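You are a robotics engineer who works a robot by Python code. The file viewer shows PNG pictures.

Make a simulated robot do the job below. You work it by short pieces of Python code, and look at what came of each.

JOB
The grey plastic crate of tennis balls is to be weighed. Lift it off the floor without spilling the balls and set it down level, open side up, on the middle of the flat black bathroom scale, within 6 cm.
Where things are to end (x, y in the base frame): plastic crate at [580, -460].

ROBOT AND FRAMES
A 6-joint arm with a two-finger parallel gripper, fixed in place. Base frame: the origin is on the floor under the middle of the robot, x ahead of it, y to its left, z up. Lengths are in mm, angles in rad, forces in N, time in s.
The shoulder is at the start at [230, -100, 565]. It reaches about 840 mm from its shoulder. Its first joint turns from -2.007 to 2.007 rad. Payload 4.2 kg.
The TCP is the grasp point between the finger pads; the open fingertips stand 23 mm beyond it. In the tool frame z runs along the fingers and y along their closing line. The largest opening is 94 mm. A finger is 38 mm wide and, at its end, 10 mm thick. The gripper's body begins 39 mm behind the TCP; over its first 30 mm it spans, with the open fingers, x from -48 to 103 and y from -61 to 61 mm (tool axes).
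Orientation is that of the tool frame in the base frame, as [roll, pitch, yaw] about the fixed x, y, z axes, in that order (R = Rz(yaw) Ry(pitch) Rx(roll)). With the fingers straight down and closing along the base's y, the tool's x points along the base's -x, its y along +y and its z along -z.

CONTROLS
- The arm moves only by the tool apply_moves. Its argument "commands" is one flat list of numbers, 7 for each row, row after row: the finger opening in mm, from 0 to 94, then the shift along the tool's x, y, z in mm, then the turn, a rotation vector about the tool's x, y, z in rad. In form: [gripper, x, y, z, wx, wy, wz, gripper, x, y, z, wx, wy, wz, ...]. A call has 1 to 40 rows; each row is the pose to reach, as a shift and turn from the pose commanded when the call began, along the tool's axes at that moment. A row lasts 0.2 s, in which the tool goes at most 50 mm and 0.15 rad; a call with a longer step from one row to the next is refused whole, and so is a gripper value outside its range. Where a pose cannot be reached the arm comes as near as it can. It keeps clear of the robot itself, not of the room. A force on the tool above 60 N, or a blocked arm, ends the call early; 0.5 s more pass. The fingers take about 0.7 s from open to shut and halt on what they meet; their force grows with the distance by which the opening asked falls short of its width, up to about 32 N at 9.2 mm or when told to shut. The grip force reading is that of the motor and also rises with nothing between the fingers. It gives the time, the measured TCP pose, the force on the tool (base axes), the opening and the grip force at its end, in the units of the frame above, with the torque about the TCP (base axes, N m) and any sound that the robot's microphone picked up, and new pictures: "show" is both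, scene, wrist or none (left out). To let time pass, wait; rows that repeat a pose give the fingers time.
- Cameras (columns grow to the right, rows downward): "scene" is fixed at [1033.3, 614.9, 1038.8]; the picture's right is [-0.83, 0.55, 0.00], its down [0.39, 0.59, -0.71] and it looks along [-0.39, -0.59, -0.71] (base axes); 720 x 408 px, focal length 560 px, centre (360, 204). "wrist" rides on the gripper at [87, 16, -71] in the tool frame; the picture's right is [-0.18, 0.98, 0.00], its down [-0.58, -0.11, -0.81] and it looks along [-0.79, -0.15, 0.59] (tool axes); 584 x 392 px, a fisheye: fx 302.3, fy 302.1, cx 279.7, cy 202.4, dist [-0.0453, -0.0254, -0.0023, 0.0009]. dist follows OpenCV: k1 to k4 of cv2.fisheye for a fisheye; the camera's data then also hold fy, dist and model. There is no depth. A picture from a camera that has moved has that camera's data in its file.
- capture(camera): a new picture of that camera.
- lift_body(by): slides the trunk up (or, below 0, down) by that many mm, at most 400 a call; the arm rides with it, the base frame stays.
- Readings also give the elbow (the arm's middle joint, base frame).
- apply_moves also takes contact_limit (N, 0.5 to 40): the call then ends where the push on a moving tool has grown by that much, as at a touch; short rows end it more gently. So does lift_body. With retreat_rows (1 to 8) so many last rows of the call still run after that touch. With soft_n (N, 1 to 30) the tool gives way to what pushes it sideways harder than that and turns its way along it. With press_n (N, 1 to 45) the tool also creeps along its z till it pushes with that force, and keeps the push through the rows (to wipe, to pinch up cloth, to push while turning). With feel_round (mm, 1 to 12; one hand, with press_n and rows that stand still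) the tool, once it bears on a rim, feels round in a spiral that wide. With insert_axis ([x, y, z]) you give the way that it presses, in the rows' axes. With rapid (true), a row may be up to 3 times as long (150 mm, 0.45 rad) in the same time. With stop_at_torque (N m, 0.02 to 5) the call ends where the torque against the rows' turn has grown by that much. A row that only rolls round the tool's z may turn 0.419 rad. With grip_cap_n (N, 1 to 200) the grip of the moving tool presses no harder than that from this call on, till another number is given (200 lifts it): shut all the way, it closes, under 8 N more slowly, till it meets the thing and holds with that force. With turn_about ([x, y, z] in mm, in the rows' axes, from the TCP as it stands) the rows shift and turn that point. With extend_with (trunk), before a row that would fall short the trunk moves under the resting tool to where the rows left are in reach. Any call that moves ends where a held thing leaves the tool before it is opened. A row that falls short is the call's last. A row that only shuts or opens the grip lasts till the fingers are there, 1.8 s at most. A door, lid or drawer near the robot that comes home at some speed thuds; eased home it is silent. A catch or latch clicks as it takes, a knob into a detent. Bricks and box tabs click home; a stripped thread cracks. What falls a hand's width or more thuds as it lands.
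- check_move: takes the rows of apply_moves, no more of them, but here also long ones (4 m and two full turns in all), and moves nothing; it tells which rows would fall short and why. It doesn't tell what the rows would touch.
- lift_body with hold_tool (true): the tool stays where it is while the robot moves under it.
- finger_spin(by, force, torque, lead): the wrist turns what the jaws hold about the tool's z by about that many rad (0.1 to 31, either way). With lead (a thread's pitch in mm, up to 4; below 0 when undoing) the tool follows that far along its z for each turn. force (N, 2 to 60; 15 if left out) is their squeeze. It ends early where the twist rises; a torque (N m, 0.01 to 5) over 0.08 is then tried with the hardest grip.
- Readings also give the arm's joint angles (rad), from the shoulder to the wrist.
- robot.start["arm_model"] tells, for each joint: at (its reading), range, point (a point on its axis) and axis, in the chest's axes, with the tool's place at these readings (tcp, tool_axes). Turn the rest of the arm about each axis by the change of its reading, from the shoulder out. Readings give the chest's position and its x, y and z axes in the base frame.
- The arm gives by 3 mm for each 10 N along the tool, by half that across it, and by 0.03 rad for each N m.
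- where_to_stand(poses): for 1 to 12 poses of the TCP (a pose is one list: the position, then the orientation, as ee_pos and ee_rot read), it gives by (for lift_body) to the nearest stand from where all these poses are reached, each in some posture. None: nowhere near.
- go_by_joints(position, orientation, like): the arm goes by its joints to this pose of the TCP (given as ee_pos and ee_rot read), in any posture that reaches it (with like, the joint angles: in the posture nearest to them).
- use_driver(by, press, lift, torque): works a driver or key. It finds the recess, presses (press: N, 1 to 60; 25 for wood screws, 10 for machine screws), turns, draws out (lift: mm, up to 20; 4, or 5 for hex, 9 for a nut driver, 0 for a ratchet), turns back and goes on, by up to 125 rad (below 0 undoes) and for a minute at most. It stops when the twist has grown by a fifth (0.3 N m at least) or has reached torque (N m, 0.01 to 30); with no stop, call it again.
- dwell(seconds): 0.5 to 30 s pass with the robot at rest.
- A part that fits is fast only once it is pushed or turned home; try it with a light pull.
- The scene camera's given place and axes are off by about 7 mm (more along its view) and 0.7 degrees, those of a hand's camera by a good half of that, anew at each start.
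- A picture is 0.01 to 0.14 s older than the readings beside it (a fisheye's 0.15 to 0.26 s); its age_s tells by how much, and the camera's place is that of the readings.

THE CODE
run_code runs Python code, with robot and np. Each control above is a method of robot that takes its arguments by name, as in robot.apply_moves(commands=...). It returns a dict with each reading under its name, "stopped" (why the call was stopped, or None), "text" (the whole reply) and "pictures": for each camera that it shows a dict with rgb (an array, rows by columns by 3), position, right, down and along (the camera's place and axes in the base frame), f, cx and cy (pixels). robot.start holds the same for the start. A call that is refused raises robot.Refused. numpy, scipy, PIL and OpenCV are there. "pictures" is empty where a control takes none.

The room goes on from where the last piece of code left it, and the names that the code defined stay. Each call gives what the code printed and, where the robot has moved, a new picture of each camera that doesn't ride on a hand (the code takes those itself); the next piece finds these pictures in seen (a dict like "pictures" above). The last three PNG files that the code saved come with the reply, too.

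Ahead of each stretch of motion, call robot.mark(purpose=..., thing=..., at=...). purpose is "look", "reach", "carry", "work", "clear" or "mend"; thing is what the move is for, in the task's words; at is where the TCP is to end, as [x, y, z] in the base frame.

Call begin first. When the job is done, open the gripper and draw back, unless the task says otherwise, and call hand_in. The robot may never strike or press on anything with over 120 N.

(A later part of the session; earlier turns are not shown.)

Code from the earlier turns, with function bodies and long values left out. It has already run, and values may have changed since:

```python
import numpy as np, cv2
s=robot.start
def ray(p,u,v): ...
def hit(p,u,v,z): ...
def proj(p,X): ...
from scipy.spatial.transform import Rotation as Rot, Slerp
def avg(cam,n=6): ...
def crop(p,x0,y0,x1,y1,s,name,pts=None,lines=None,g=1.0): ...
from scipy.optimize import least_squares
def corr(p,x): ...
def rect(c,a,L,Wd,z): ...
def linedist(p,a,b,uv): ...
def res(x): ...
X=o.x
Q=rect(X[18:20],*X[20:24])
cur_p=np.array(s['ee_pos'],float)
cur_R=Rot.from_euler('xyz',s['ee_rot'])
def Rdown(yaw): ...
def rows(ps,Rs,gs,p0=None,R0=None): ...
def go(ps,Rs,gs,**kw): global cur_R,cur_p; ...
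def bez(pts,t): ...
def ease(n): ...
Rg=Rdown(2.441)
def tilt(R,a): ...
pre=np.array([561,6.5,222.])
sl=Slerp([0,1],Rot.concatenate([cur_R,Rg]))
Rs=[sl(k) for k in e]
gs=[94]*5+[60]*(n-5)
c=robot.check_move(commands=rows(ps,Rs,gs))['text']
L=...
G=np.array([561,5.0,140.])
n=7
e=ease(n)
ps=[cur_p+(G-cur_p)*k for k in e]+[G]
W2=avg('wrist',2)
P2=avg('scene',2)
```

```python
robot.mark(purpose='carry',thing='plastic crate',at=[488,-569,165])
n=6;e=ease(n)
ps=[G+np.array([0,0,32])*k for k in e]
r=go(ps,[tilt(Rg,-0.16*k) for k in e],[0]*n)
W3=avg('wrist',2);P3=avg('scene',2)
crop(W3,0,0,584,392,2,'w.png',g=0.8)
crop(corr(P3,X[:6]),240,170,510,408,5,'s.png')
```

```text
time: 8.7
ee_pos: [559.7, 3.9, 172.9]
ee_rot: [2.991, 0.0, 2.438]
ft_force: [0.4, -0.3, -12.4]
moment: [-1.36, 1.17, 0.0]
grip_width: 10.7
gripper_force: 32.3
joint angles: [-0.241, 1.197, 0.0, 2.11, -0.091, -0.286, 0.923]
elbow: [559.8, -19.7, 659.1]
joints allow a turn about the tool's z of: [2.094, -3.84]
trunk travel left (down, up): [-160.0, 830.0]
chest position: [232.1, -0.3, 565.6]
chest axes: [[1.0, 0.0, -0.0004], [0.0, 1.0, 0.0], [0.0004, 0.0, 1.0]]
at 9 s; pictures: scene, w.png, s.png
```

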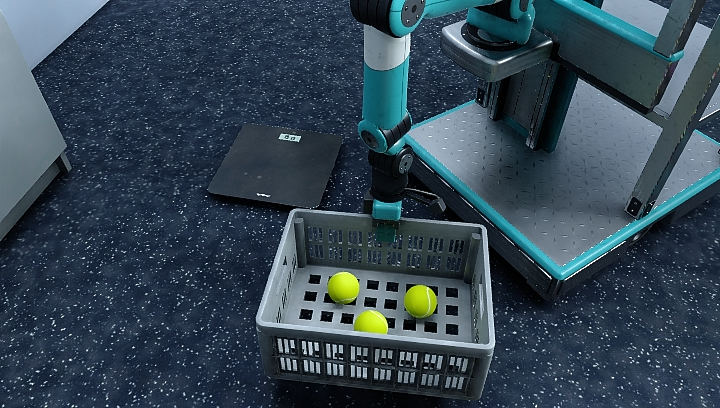

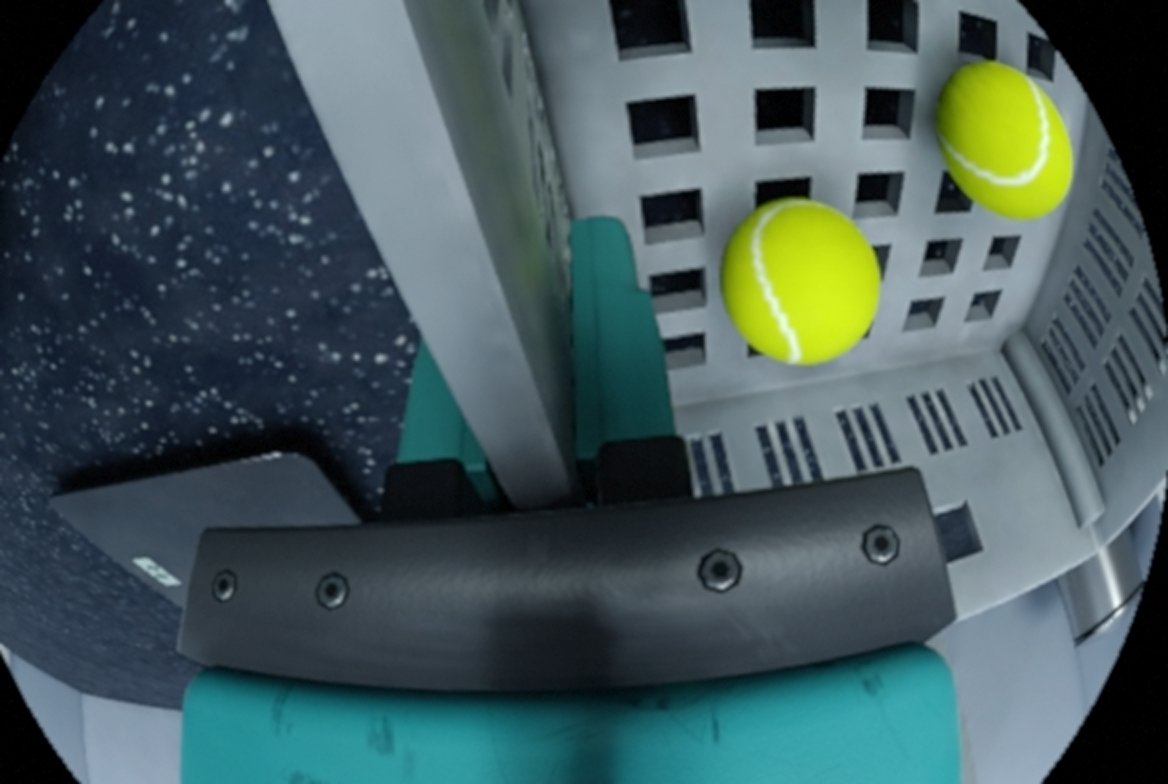

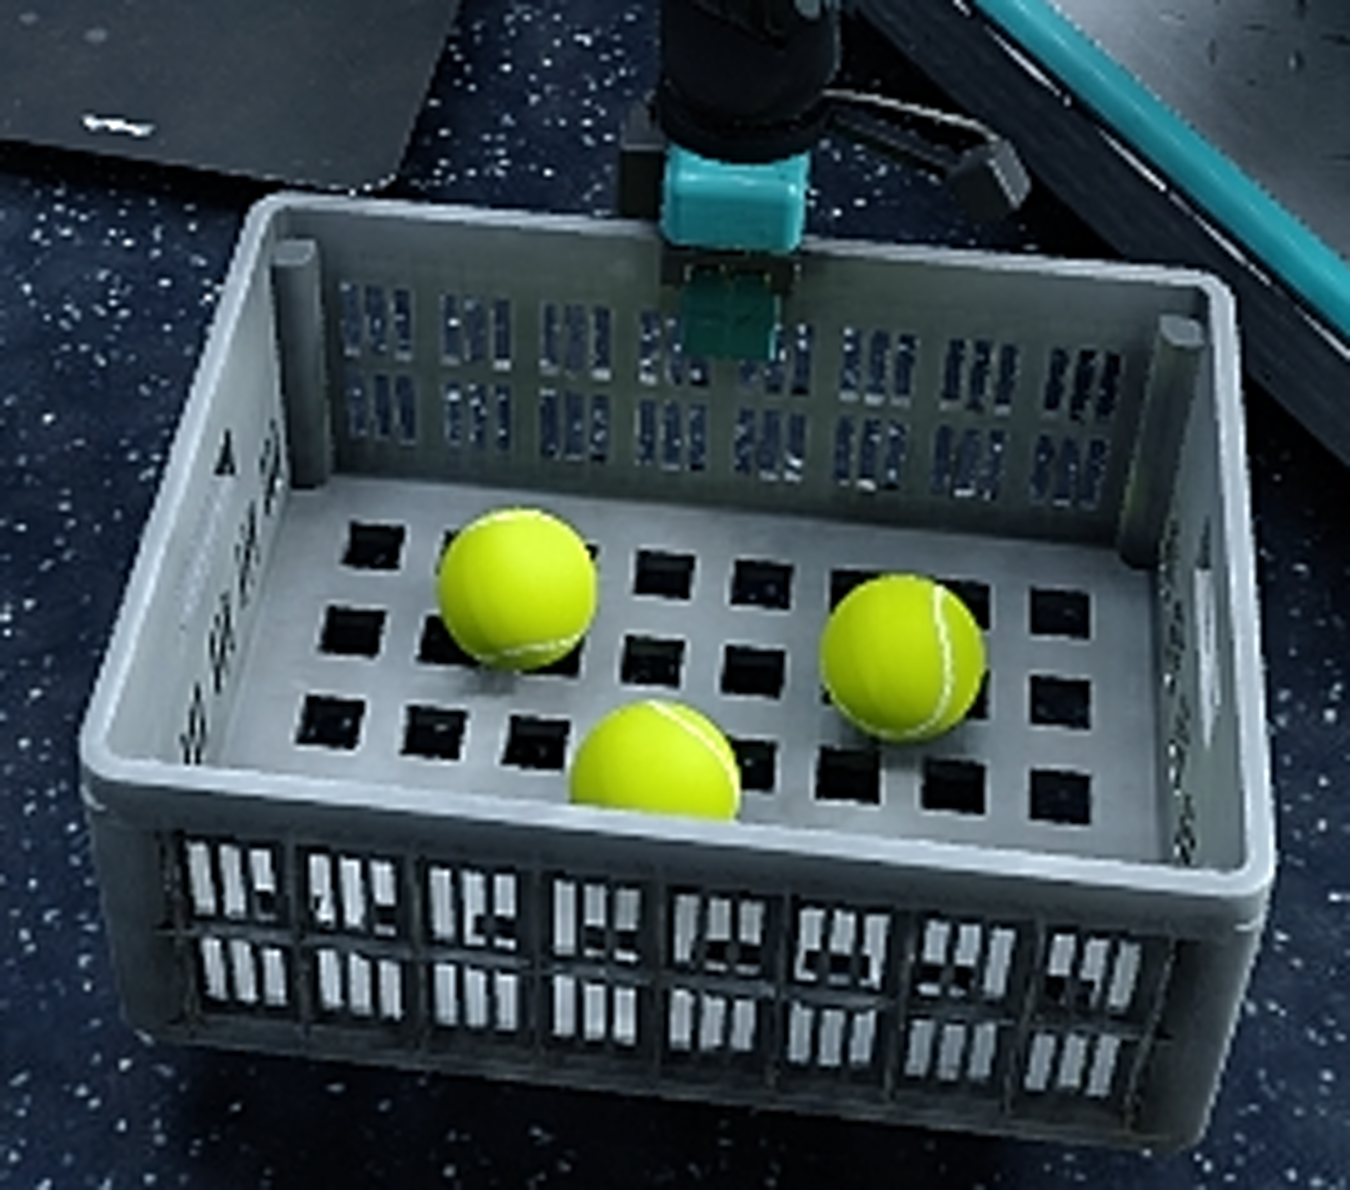

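```python
def fitcrate(p,uv,x0):
    p=corr(p,X[:6]);Q0=rect((0,0),X[20],X[21],X[22],X[23])
    f=lambda x:(proj(p,Rot.from_rotvec(x[3:]).apply(Q0)+x[:3])-uv).ravel()
    o=least_squares(f,np.r_[x0,0,0,0],x_scale=[5,5,5,.01,.01,.01]);x=o.x
    print('bottom centre',x[:3],'rot in tool axes',(Rg.inv().apply(x[3:])*1000),'res',o.fun);print(Rot.from_rotvec(x[3:]).apply(Q0)+x[:3]);return x
x=fitcrate(P3,np.array([(254,188),(1229,271),(1284,906),(68,768)])/5+[240,170],[655,115,50])
# relative tilt in grip, from wrist features
for a,b in [((805,120),(784,114)),((908,121),(888,111)),((957,268),(938,256)),((1020,266),(1003,251)),((688,216),(672,207))]:
    A=[]
    for p,uv in((W2,a),(W3,b)):
        d=Rg.inv().apply(ray(p,uv[0]/2,uv[1]/2));A.append(np.arctan2(d[1],d[2]))
    print(round(A[1]-A[0],3))
off=np.array([X[18],X[19]])-np.array([561,5.0])
T=np.array([581,-460])-off;print(off,T)
```

```text
bottom centre [663.43 124.32  48.5 ] rot in tool axes [-84.7   -8.58  -0.13] res [-0.13 -0.64  0.45  0.76 -0.24 -0.73 -0.02  0.65]
[[ 709.55 -126.88  208.74]
 [ 405.97  129.2   205.33]
 [ 596.33  355.21  230.42]
 [ 899.92   99.14  233.83]]
0.073
0.074
0.066
0.069
0.079
[ 91.58 110.34] [ 489.42 -570.34]
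at 9 s; pictures: none, as the robot has not moved
```

```python
n=24;e=ease(n)
end=np.array([T[0],T[1],182.])
ps=[bez([cur_p,(578,-110,235),(610,-440,220),end],k) for k in e]
ta=np.r_[ease(9),np.ones(n-9)]
Rs=[tilt(Rg,-0.16+0.07*k) for k in ta]
print(np.linalg.norm(np.diff([cur_p]+ps,axis=0),axis=1))
c=robot.check_move(commands=rows(ps,Rs,[0]*n))['text'];print(c)
if 'every row' in c:
    robot.mark(purpose='carry',thing='plastic crate',at=[float(T[0]),float(T[1]),163])
    r=go(ps,Rs,[0]*n)
    W4=avg('wrist',2);P4=avg('scene',2)
    crop(W4,0,0,584,392,2,'w.png',g=0.8)
    Qt=rect((581,-460),X[20],X[21],X[22],X[23]+44)
    crop(corr(P4,X[:6]),150,60,380,240,6,'s.png',pts=Qt)
```

```text
[ 2.02  5.96  9.91 14.   18.28 22.72 27.18 31.45 35.3  38.49 40.83 42.17
 42.42 41.61 39.81 37.18 33.89 30.15 26.11 21.88 17.48 12.88  8.    2.76]
every row is in reach
time: 14.5
ee_pos: [488.1, -571.1, 181.5]
ee_rot: [3.051, 0.002, 2.436]
ft_force: [0.6, 0.1, -11.7]
moment: [-1.23, 1.0, -0.04]
grip_width: 10.2
gripper_force: 32.3
joint angles: [1.11, 1.358, 0.0, 1.234, -0.103, 0.581, -0.351]
elbow: [386.7, -416.1, 603.7]
joints allow a turn about the tool's z of: [3.316, -2.618]
trunk travel left (down, up): [-160.0, 830.0]
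chest position: [232.1, -0.5, 565.6]
chest axes: [[1.0, 0.0, -0.0003], [0.0, 1.0, 0.0004], [0.0003, -0.0004, 1.0]]
at 15 s; pictures: scene, w.png, s.png
```

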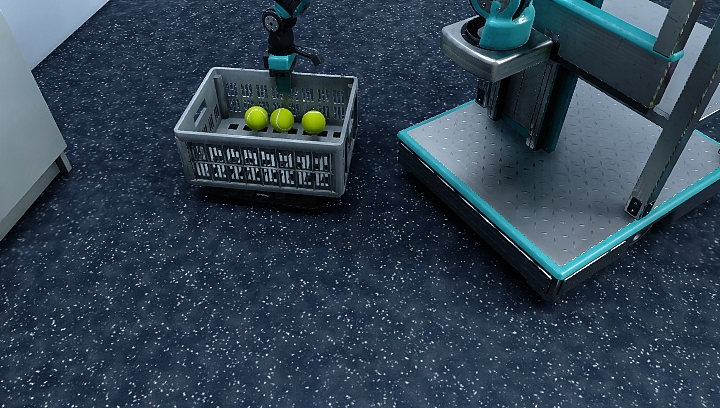

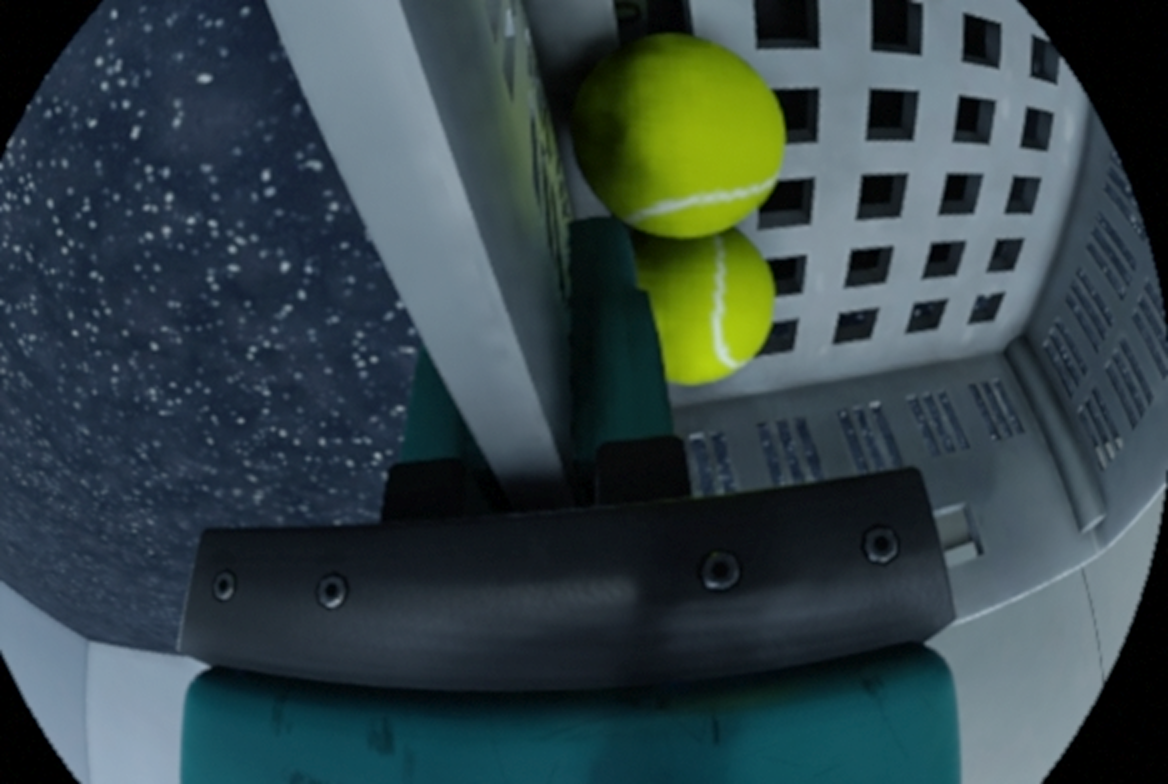

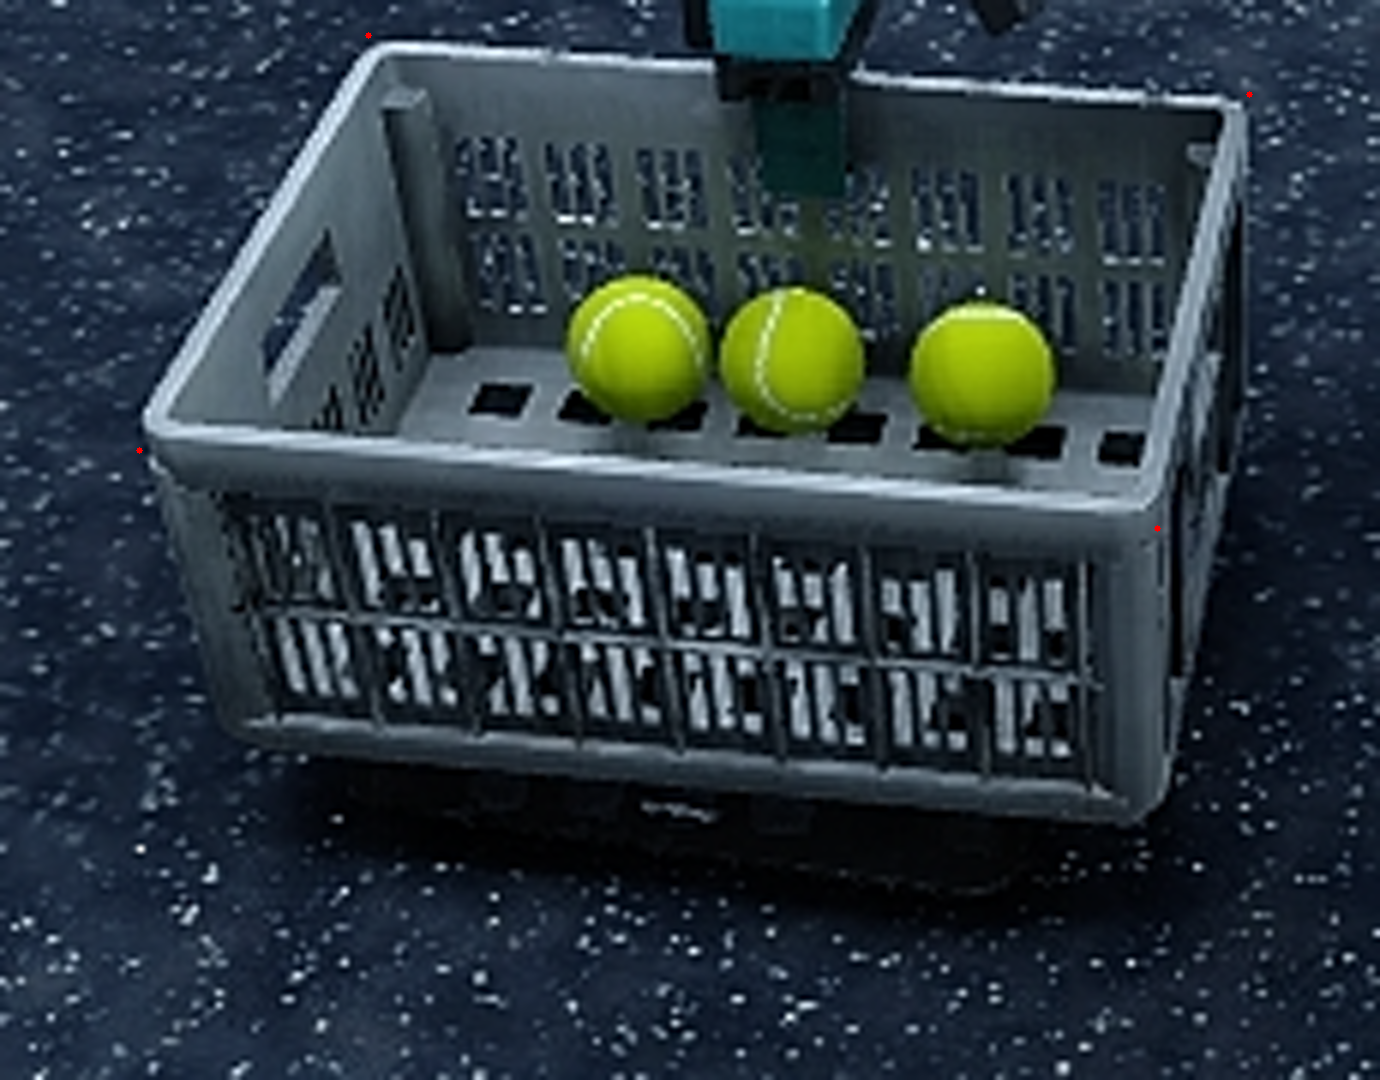

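```python
zs=[178,173,169,167,165.5,164,162.5,161,159.5,158,156.5]
tl=[-0.082,-0.072,-0.065]+[-0.06]*8
ps=[np.array([T[0]+1,T[1]+0.5,z]) for z in zs]
r=go(ps,[tilt(Rg,a) for a in tl],[0]*len(zs),contact_limit=8)
P5=avg('scene',2)
Qt=rect((581,-460),X[20],X[21],X[22],X[23]+25)
crop(corr(P5,X[:6]),150,60,380,240,6,'s.png',pts=Qt,g=0.75)
```

```text
time: 16.9
ee_pos: [489.6, -569.3, 164.0]
ee_rot: [3.079, 0.0, 2.444]
ft_force: [0.7, -1.1, -11.0]
moment: [-1.24, 0.94, -0.04]
grip_width: 10.2
gripper_force: 32.6
joint angles: [1.094, 1.4, 0.0, 1.204, -0.07, 0.559, -0.36]
elbow: [389.9, -413.7, 591.2]
joints allow a turn about the tool's z of: [3.316, -2.618]
trunk travel left (down, up): [-161.0, 829.0]
chest position: [232.0, -0.5, 565.5]
chest axes: [[1.0, 0.0, -0.0003], [0.0, 1.0, 0.0004], [0.0003, -0.0004, 1.0]]
stopped in row 10: the force on the tool changed by as much as was asked; the commanded pose now lies on the row's line, as far along as the tool got
at 17 s; pictures: scene, s.png
```

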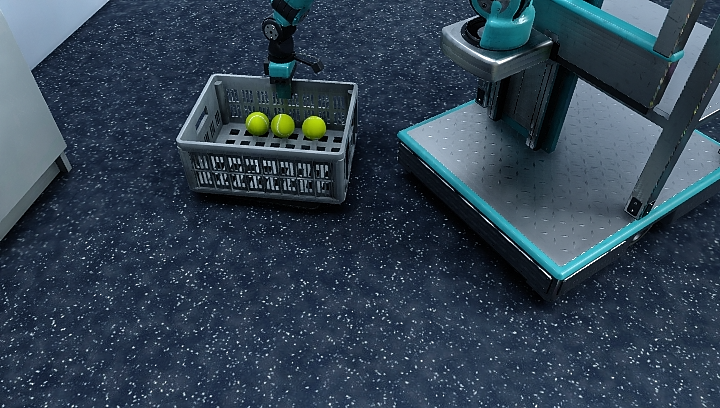

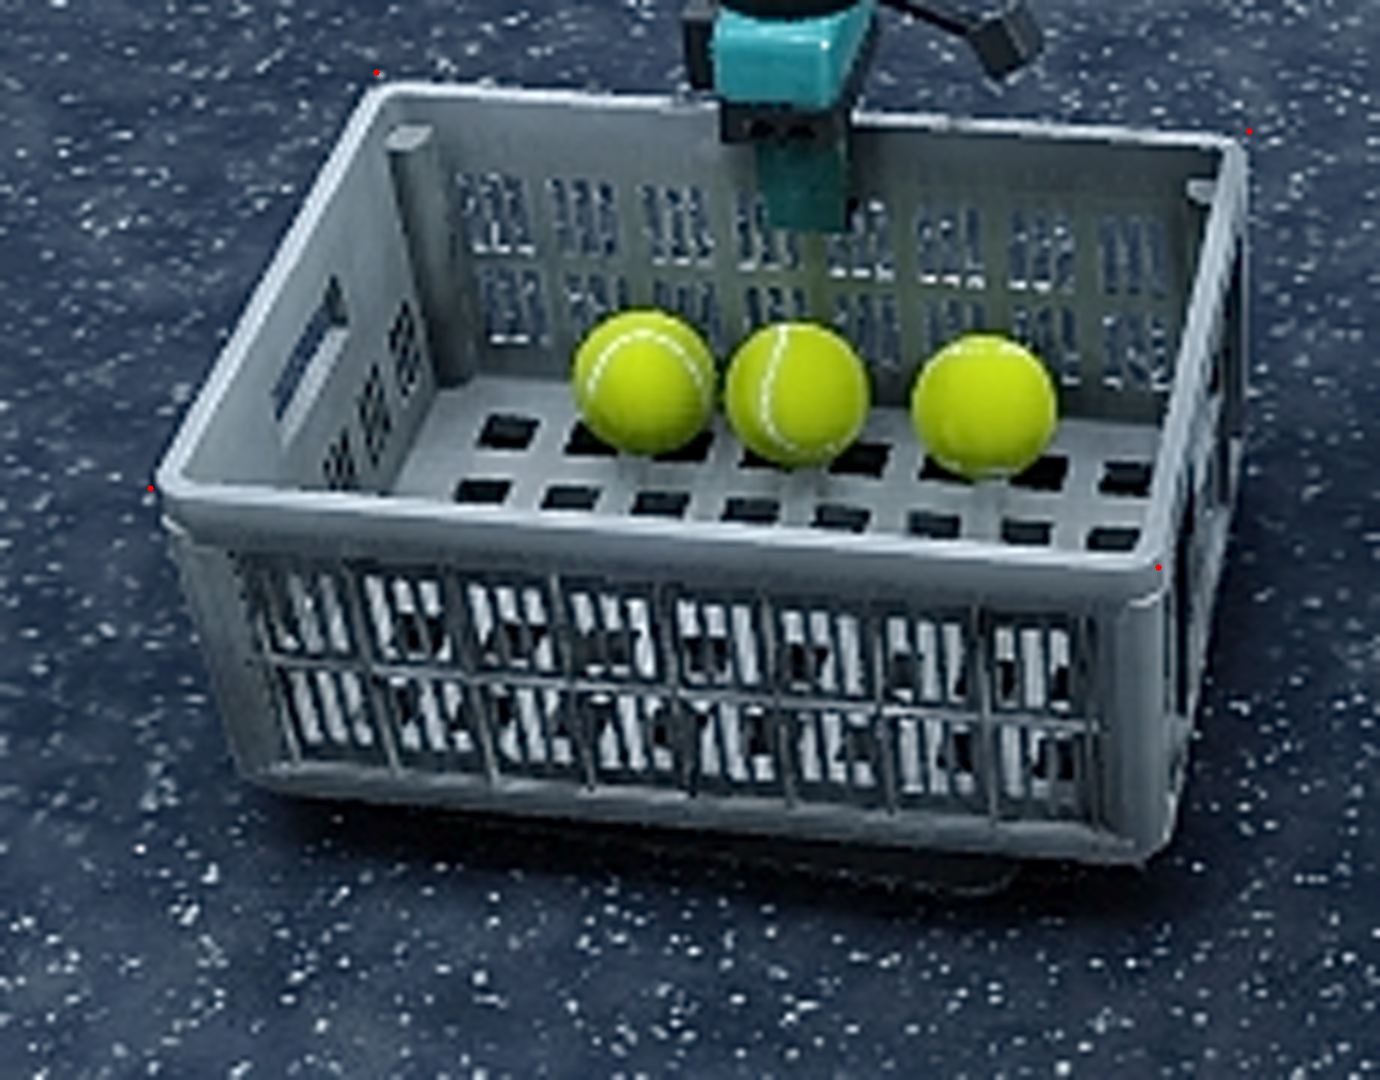

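```python
p0=cur_p.copy();R0=cur_R
r=go([p0+[0,0,-1.5],p0+[0,0,-3]],[tilt(R0,0.015),tilt(R0,0.03)],[0,0])
if r['ft_force'][2]>-7:
    up=np.array([cur_p[0]-15,cur_p[1]-18,330.])
    robot.mark(purpose='clear',thing='plastic crate',at=up.tolist())
    n=9;e=ease(n);p0=cur_p.copy()
    sl=Slerp([0,1],Rot.concatenate([cur_R,Rg]))
    ps=[p0]+[bez([p0,p0+[0,0,60],p0+[0,0,120],up],k) for k in e]
    r=go(ps,[cur_R]+[sl(k) for k in e],[60]*6+[94]*4)
P6=avg('scene',2);W6=avg('wrist',2)
crop(corr(P6,X[:6]),150,30,380,240,5,'s.png',pts=Qt,g=0.75)
Sq=rect(X[12:14],*X[14:18])
crop(W6,0,0,584,392,2,'w.png',lines=[(Qt[i],Qt[(i+1)%4]) for i in range(4)],pts=Sq,g=0.8)
```

```text
time: 17.6
ee_pos: [491.6, -570.5, 163.2]
ee_rot: [3.094, 0.003, 2.448]
ft_force: [-0.8, 1.5, -2.7]
moment: [-0.82, 0.65, 0.02]
grip_width: 10.1
gripper_force: 32.1
joint angles: [1.086, 1.4, 0.0, 1.206, -0.054, 0.552, -0.361]
elbow: [393.8, -408.7, 589.9]
joints allow a turn about the tool's z of: [3.316, -2.618]
trunk travel left (down, up): [-161.0, 829.0]
chest position: [232.0, -0.4, 565.9]
chest axes: [[1.0, 0.0001, -0.0001], [-0.0001, 1.0, 0.0002], [0.0001, -0.0002, 1.0]]
time: 21.5
ee_pos: [475.9, -587.9, 330.3]
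ee_rot: [-3.141, 0.0, 2.442]
ft_force: [0.3, 0.0, -0.3]
moment: [-0.02, 0.01, 0.02]
grip_width: 94.0
gripper_force: 0.1
joint angles: [1.103, 1.014, 0.0, 1.421, 0.002, 0.707, -0.405]
elbow: [374.0, -381.2, 716.9]
joints allow a turn about the tool's z of: [3.316, -2.618]
trunk travel left (down, up): [-161.0, 829.0]
chest position: [231.9, -0.4, 565.7]
chest axes: [[1.0, 0.0, 0.0], [0.0, 1.0, 0.0001], [0.0, -0.0001, 1.0]]
at 22 s; pictures: scene, s.png, w.png
```

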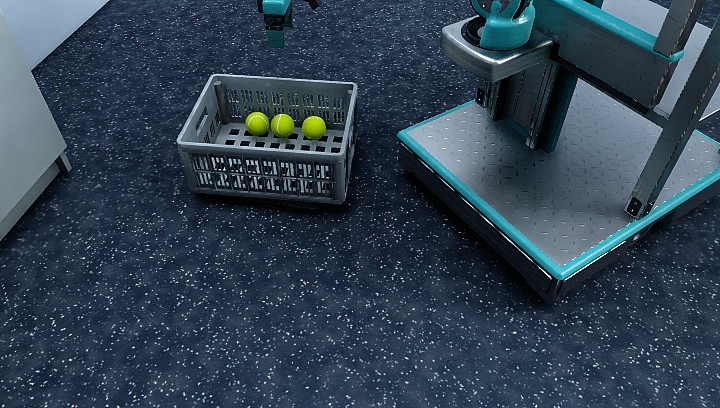

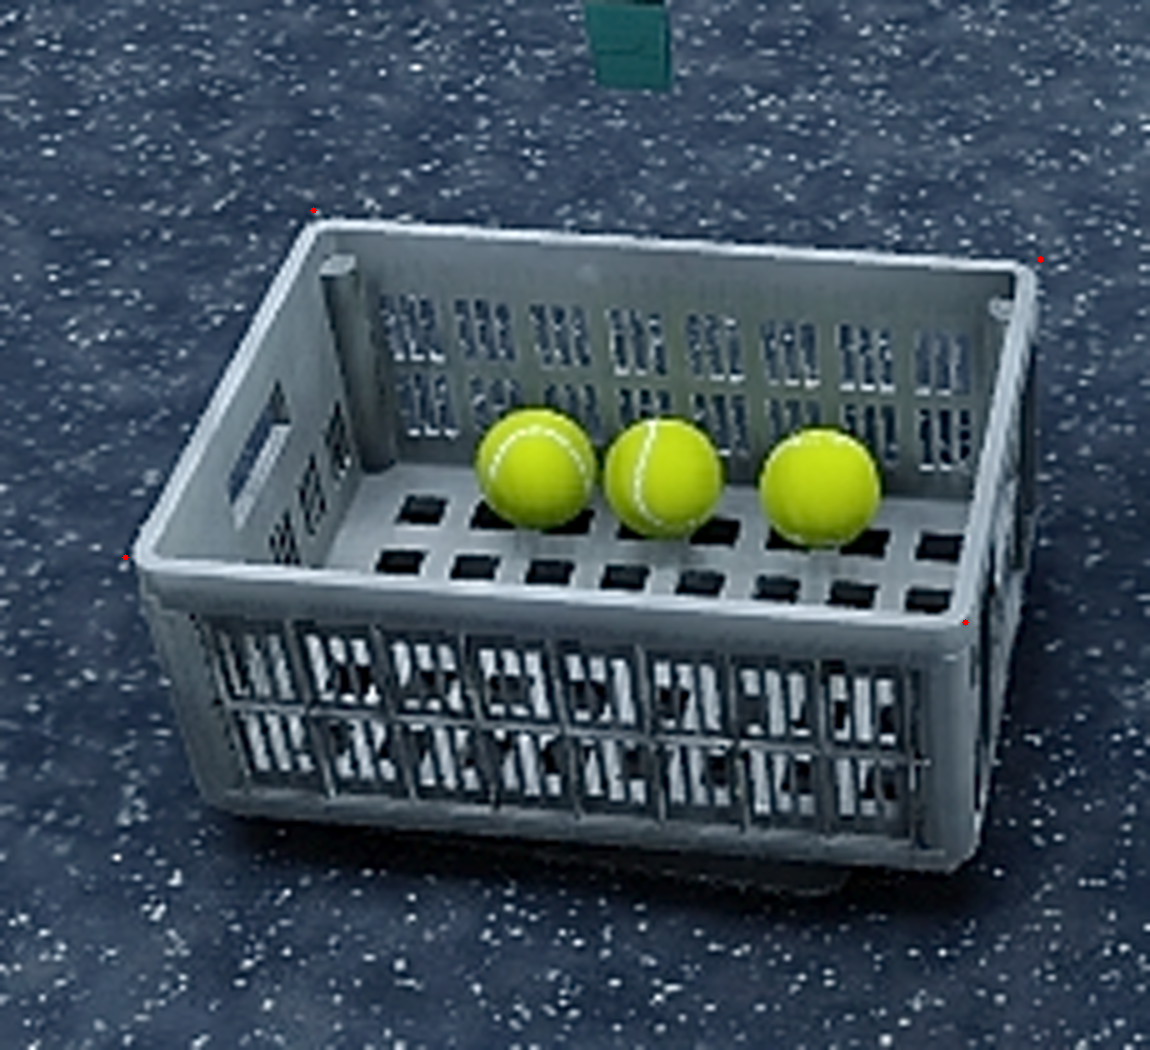

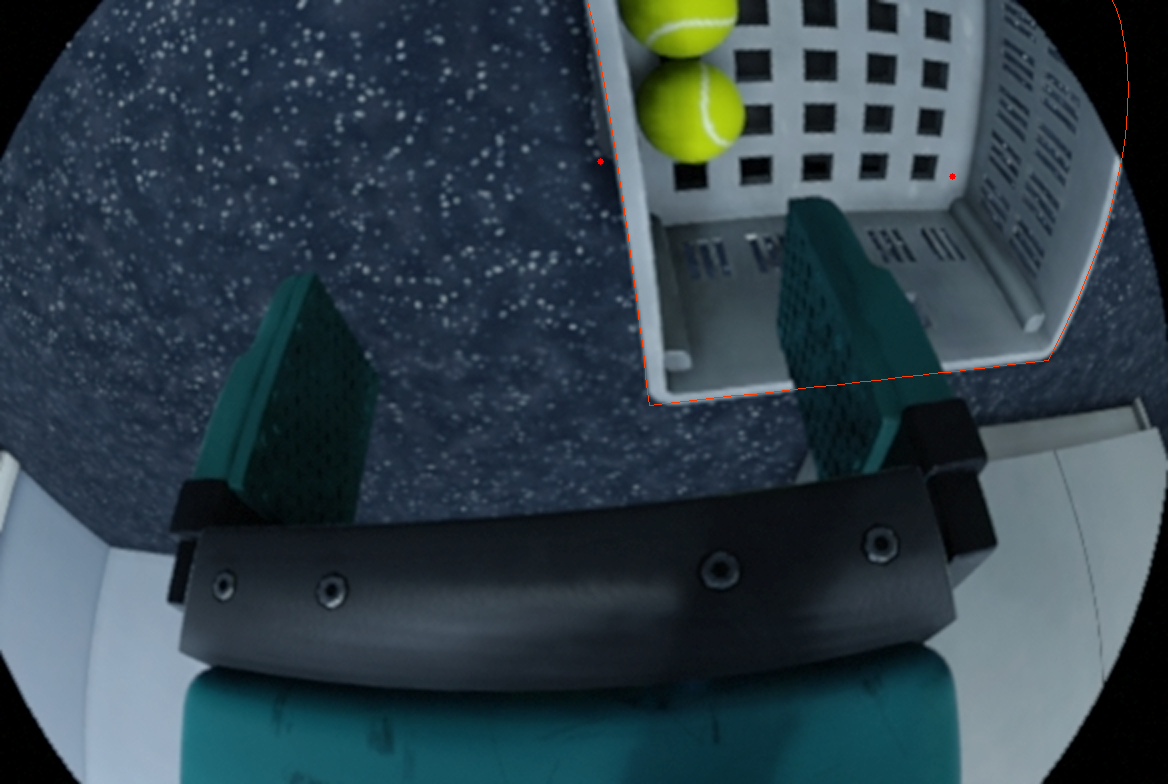

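Request:
hand_in()

```text
Handed in.
```

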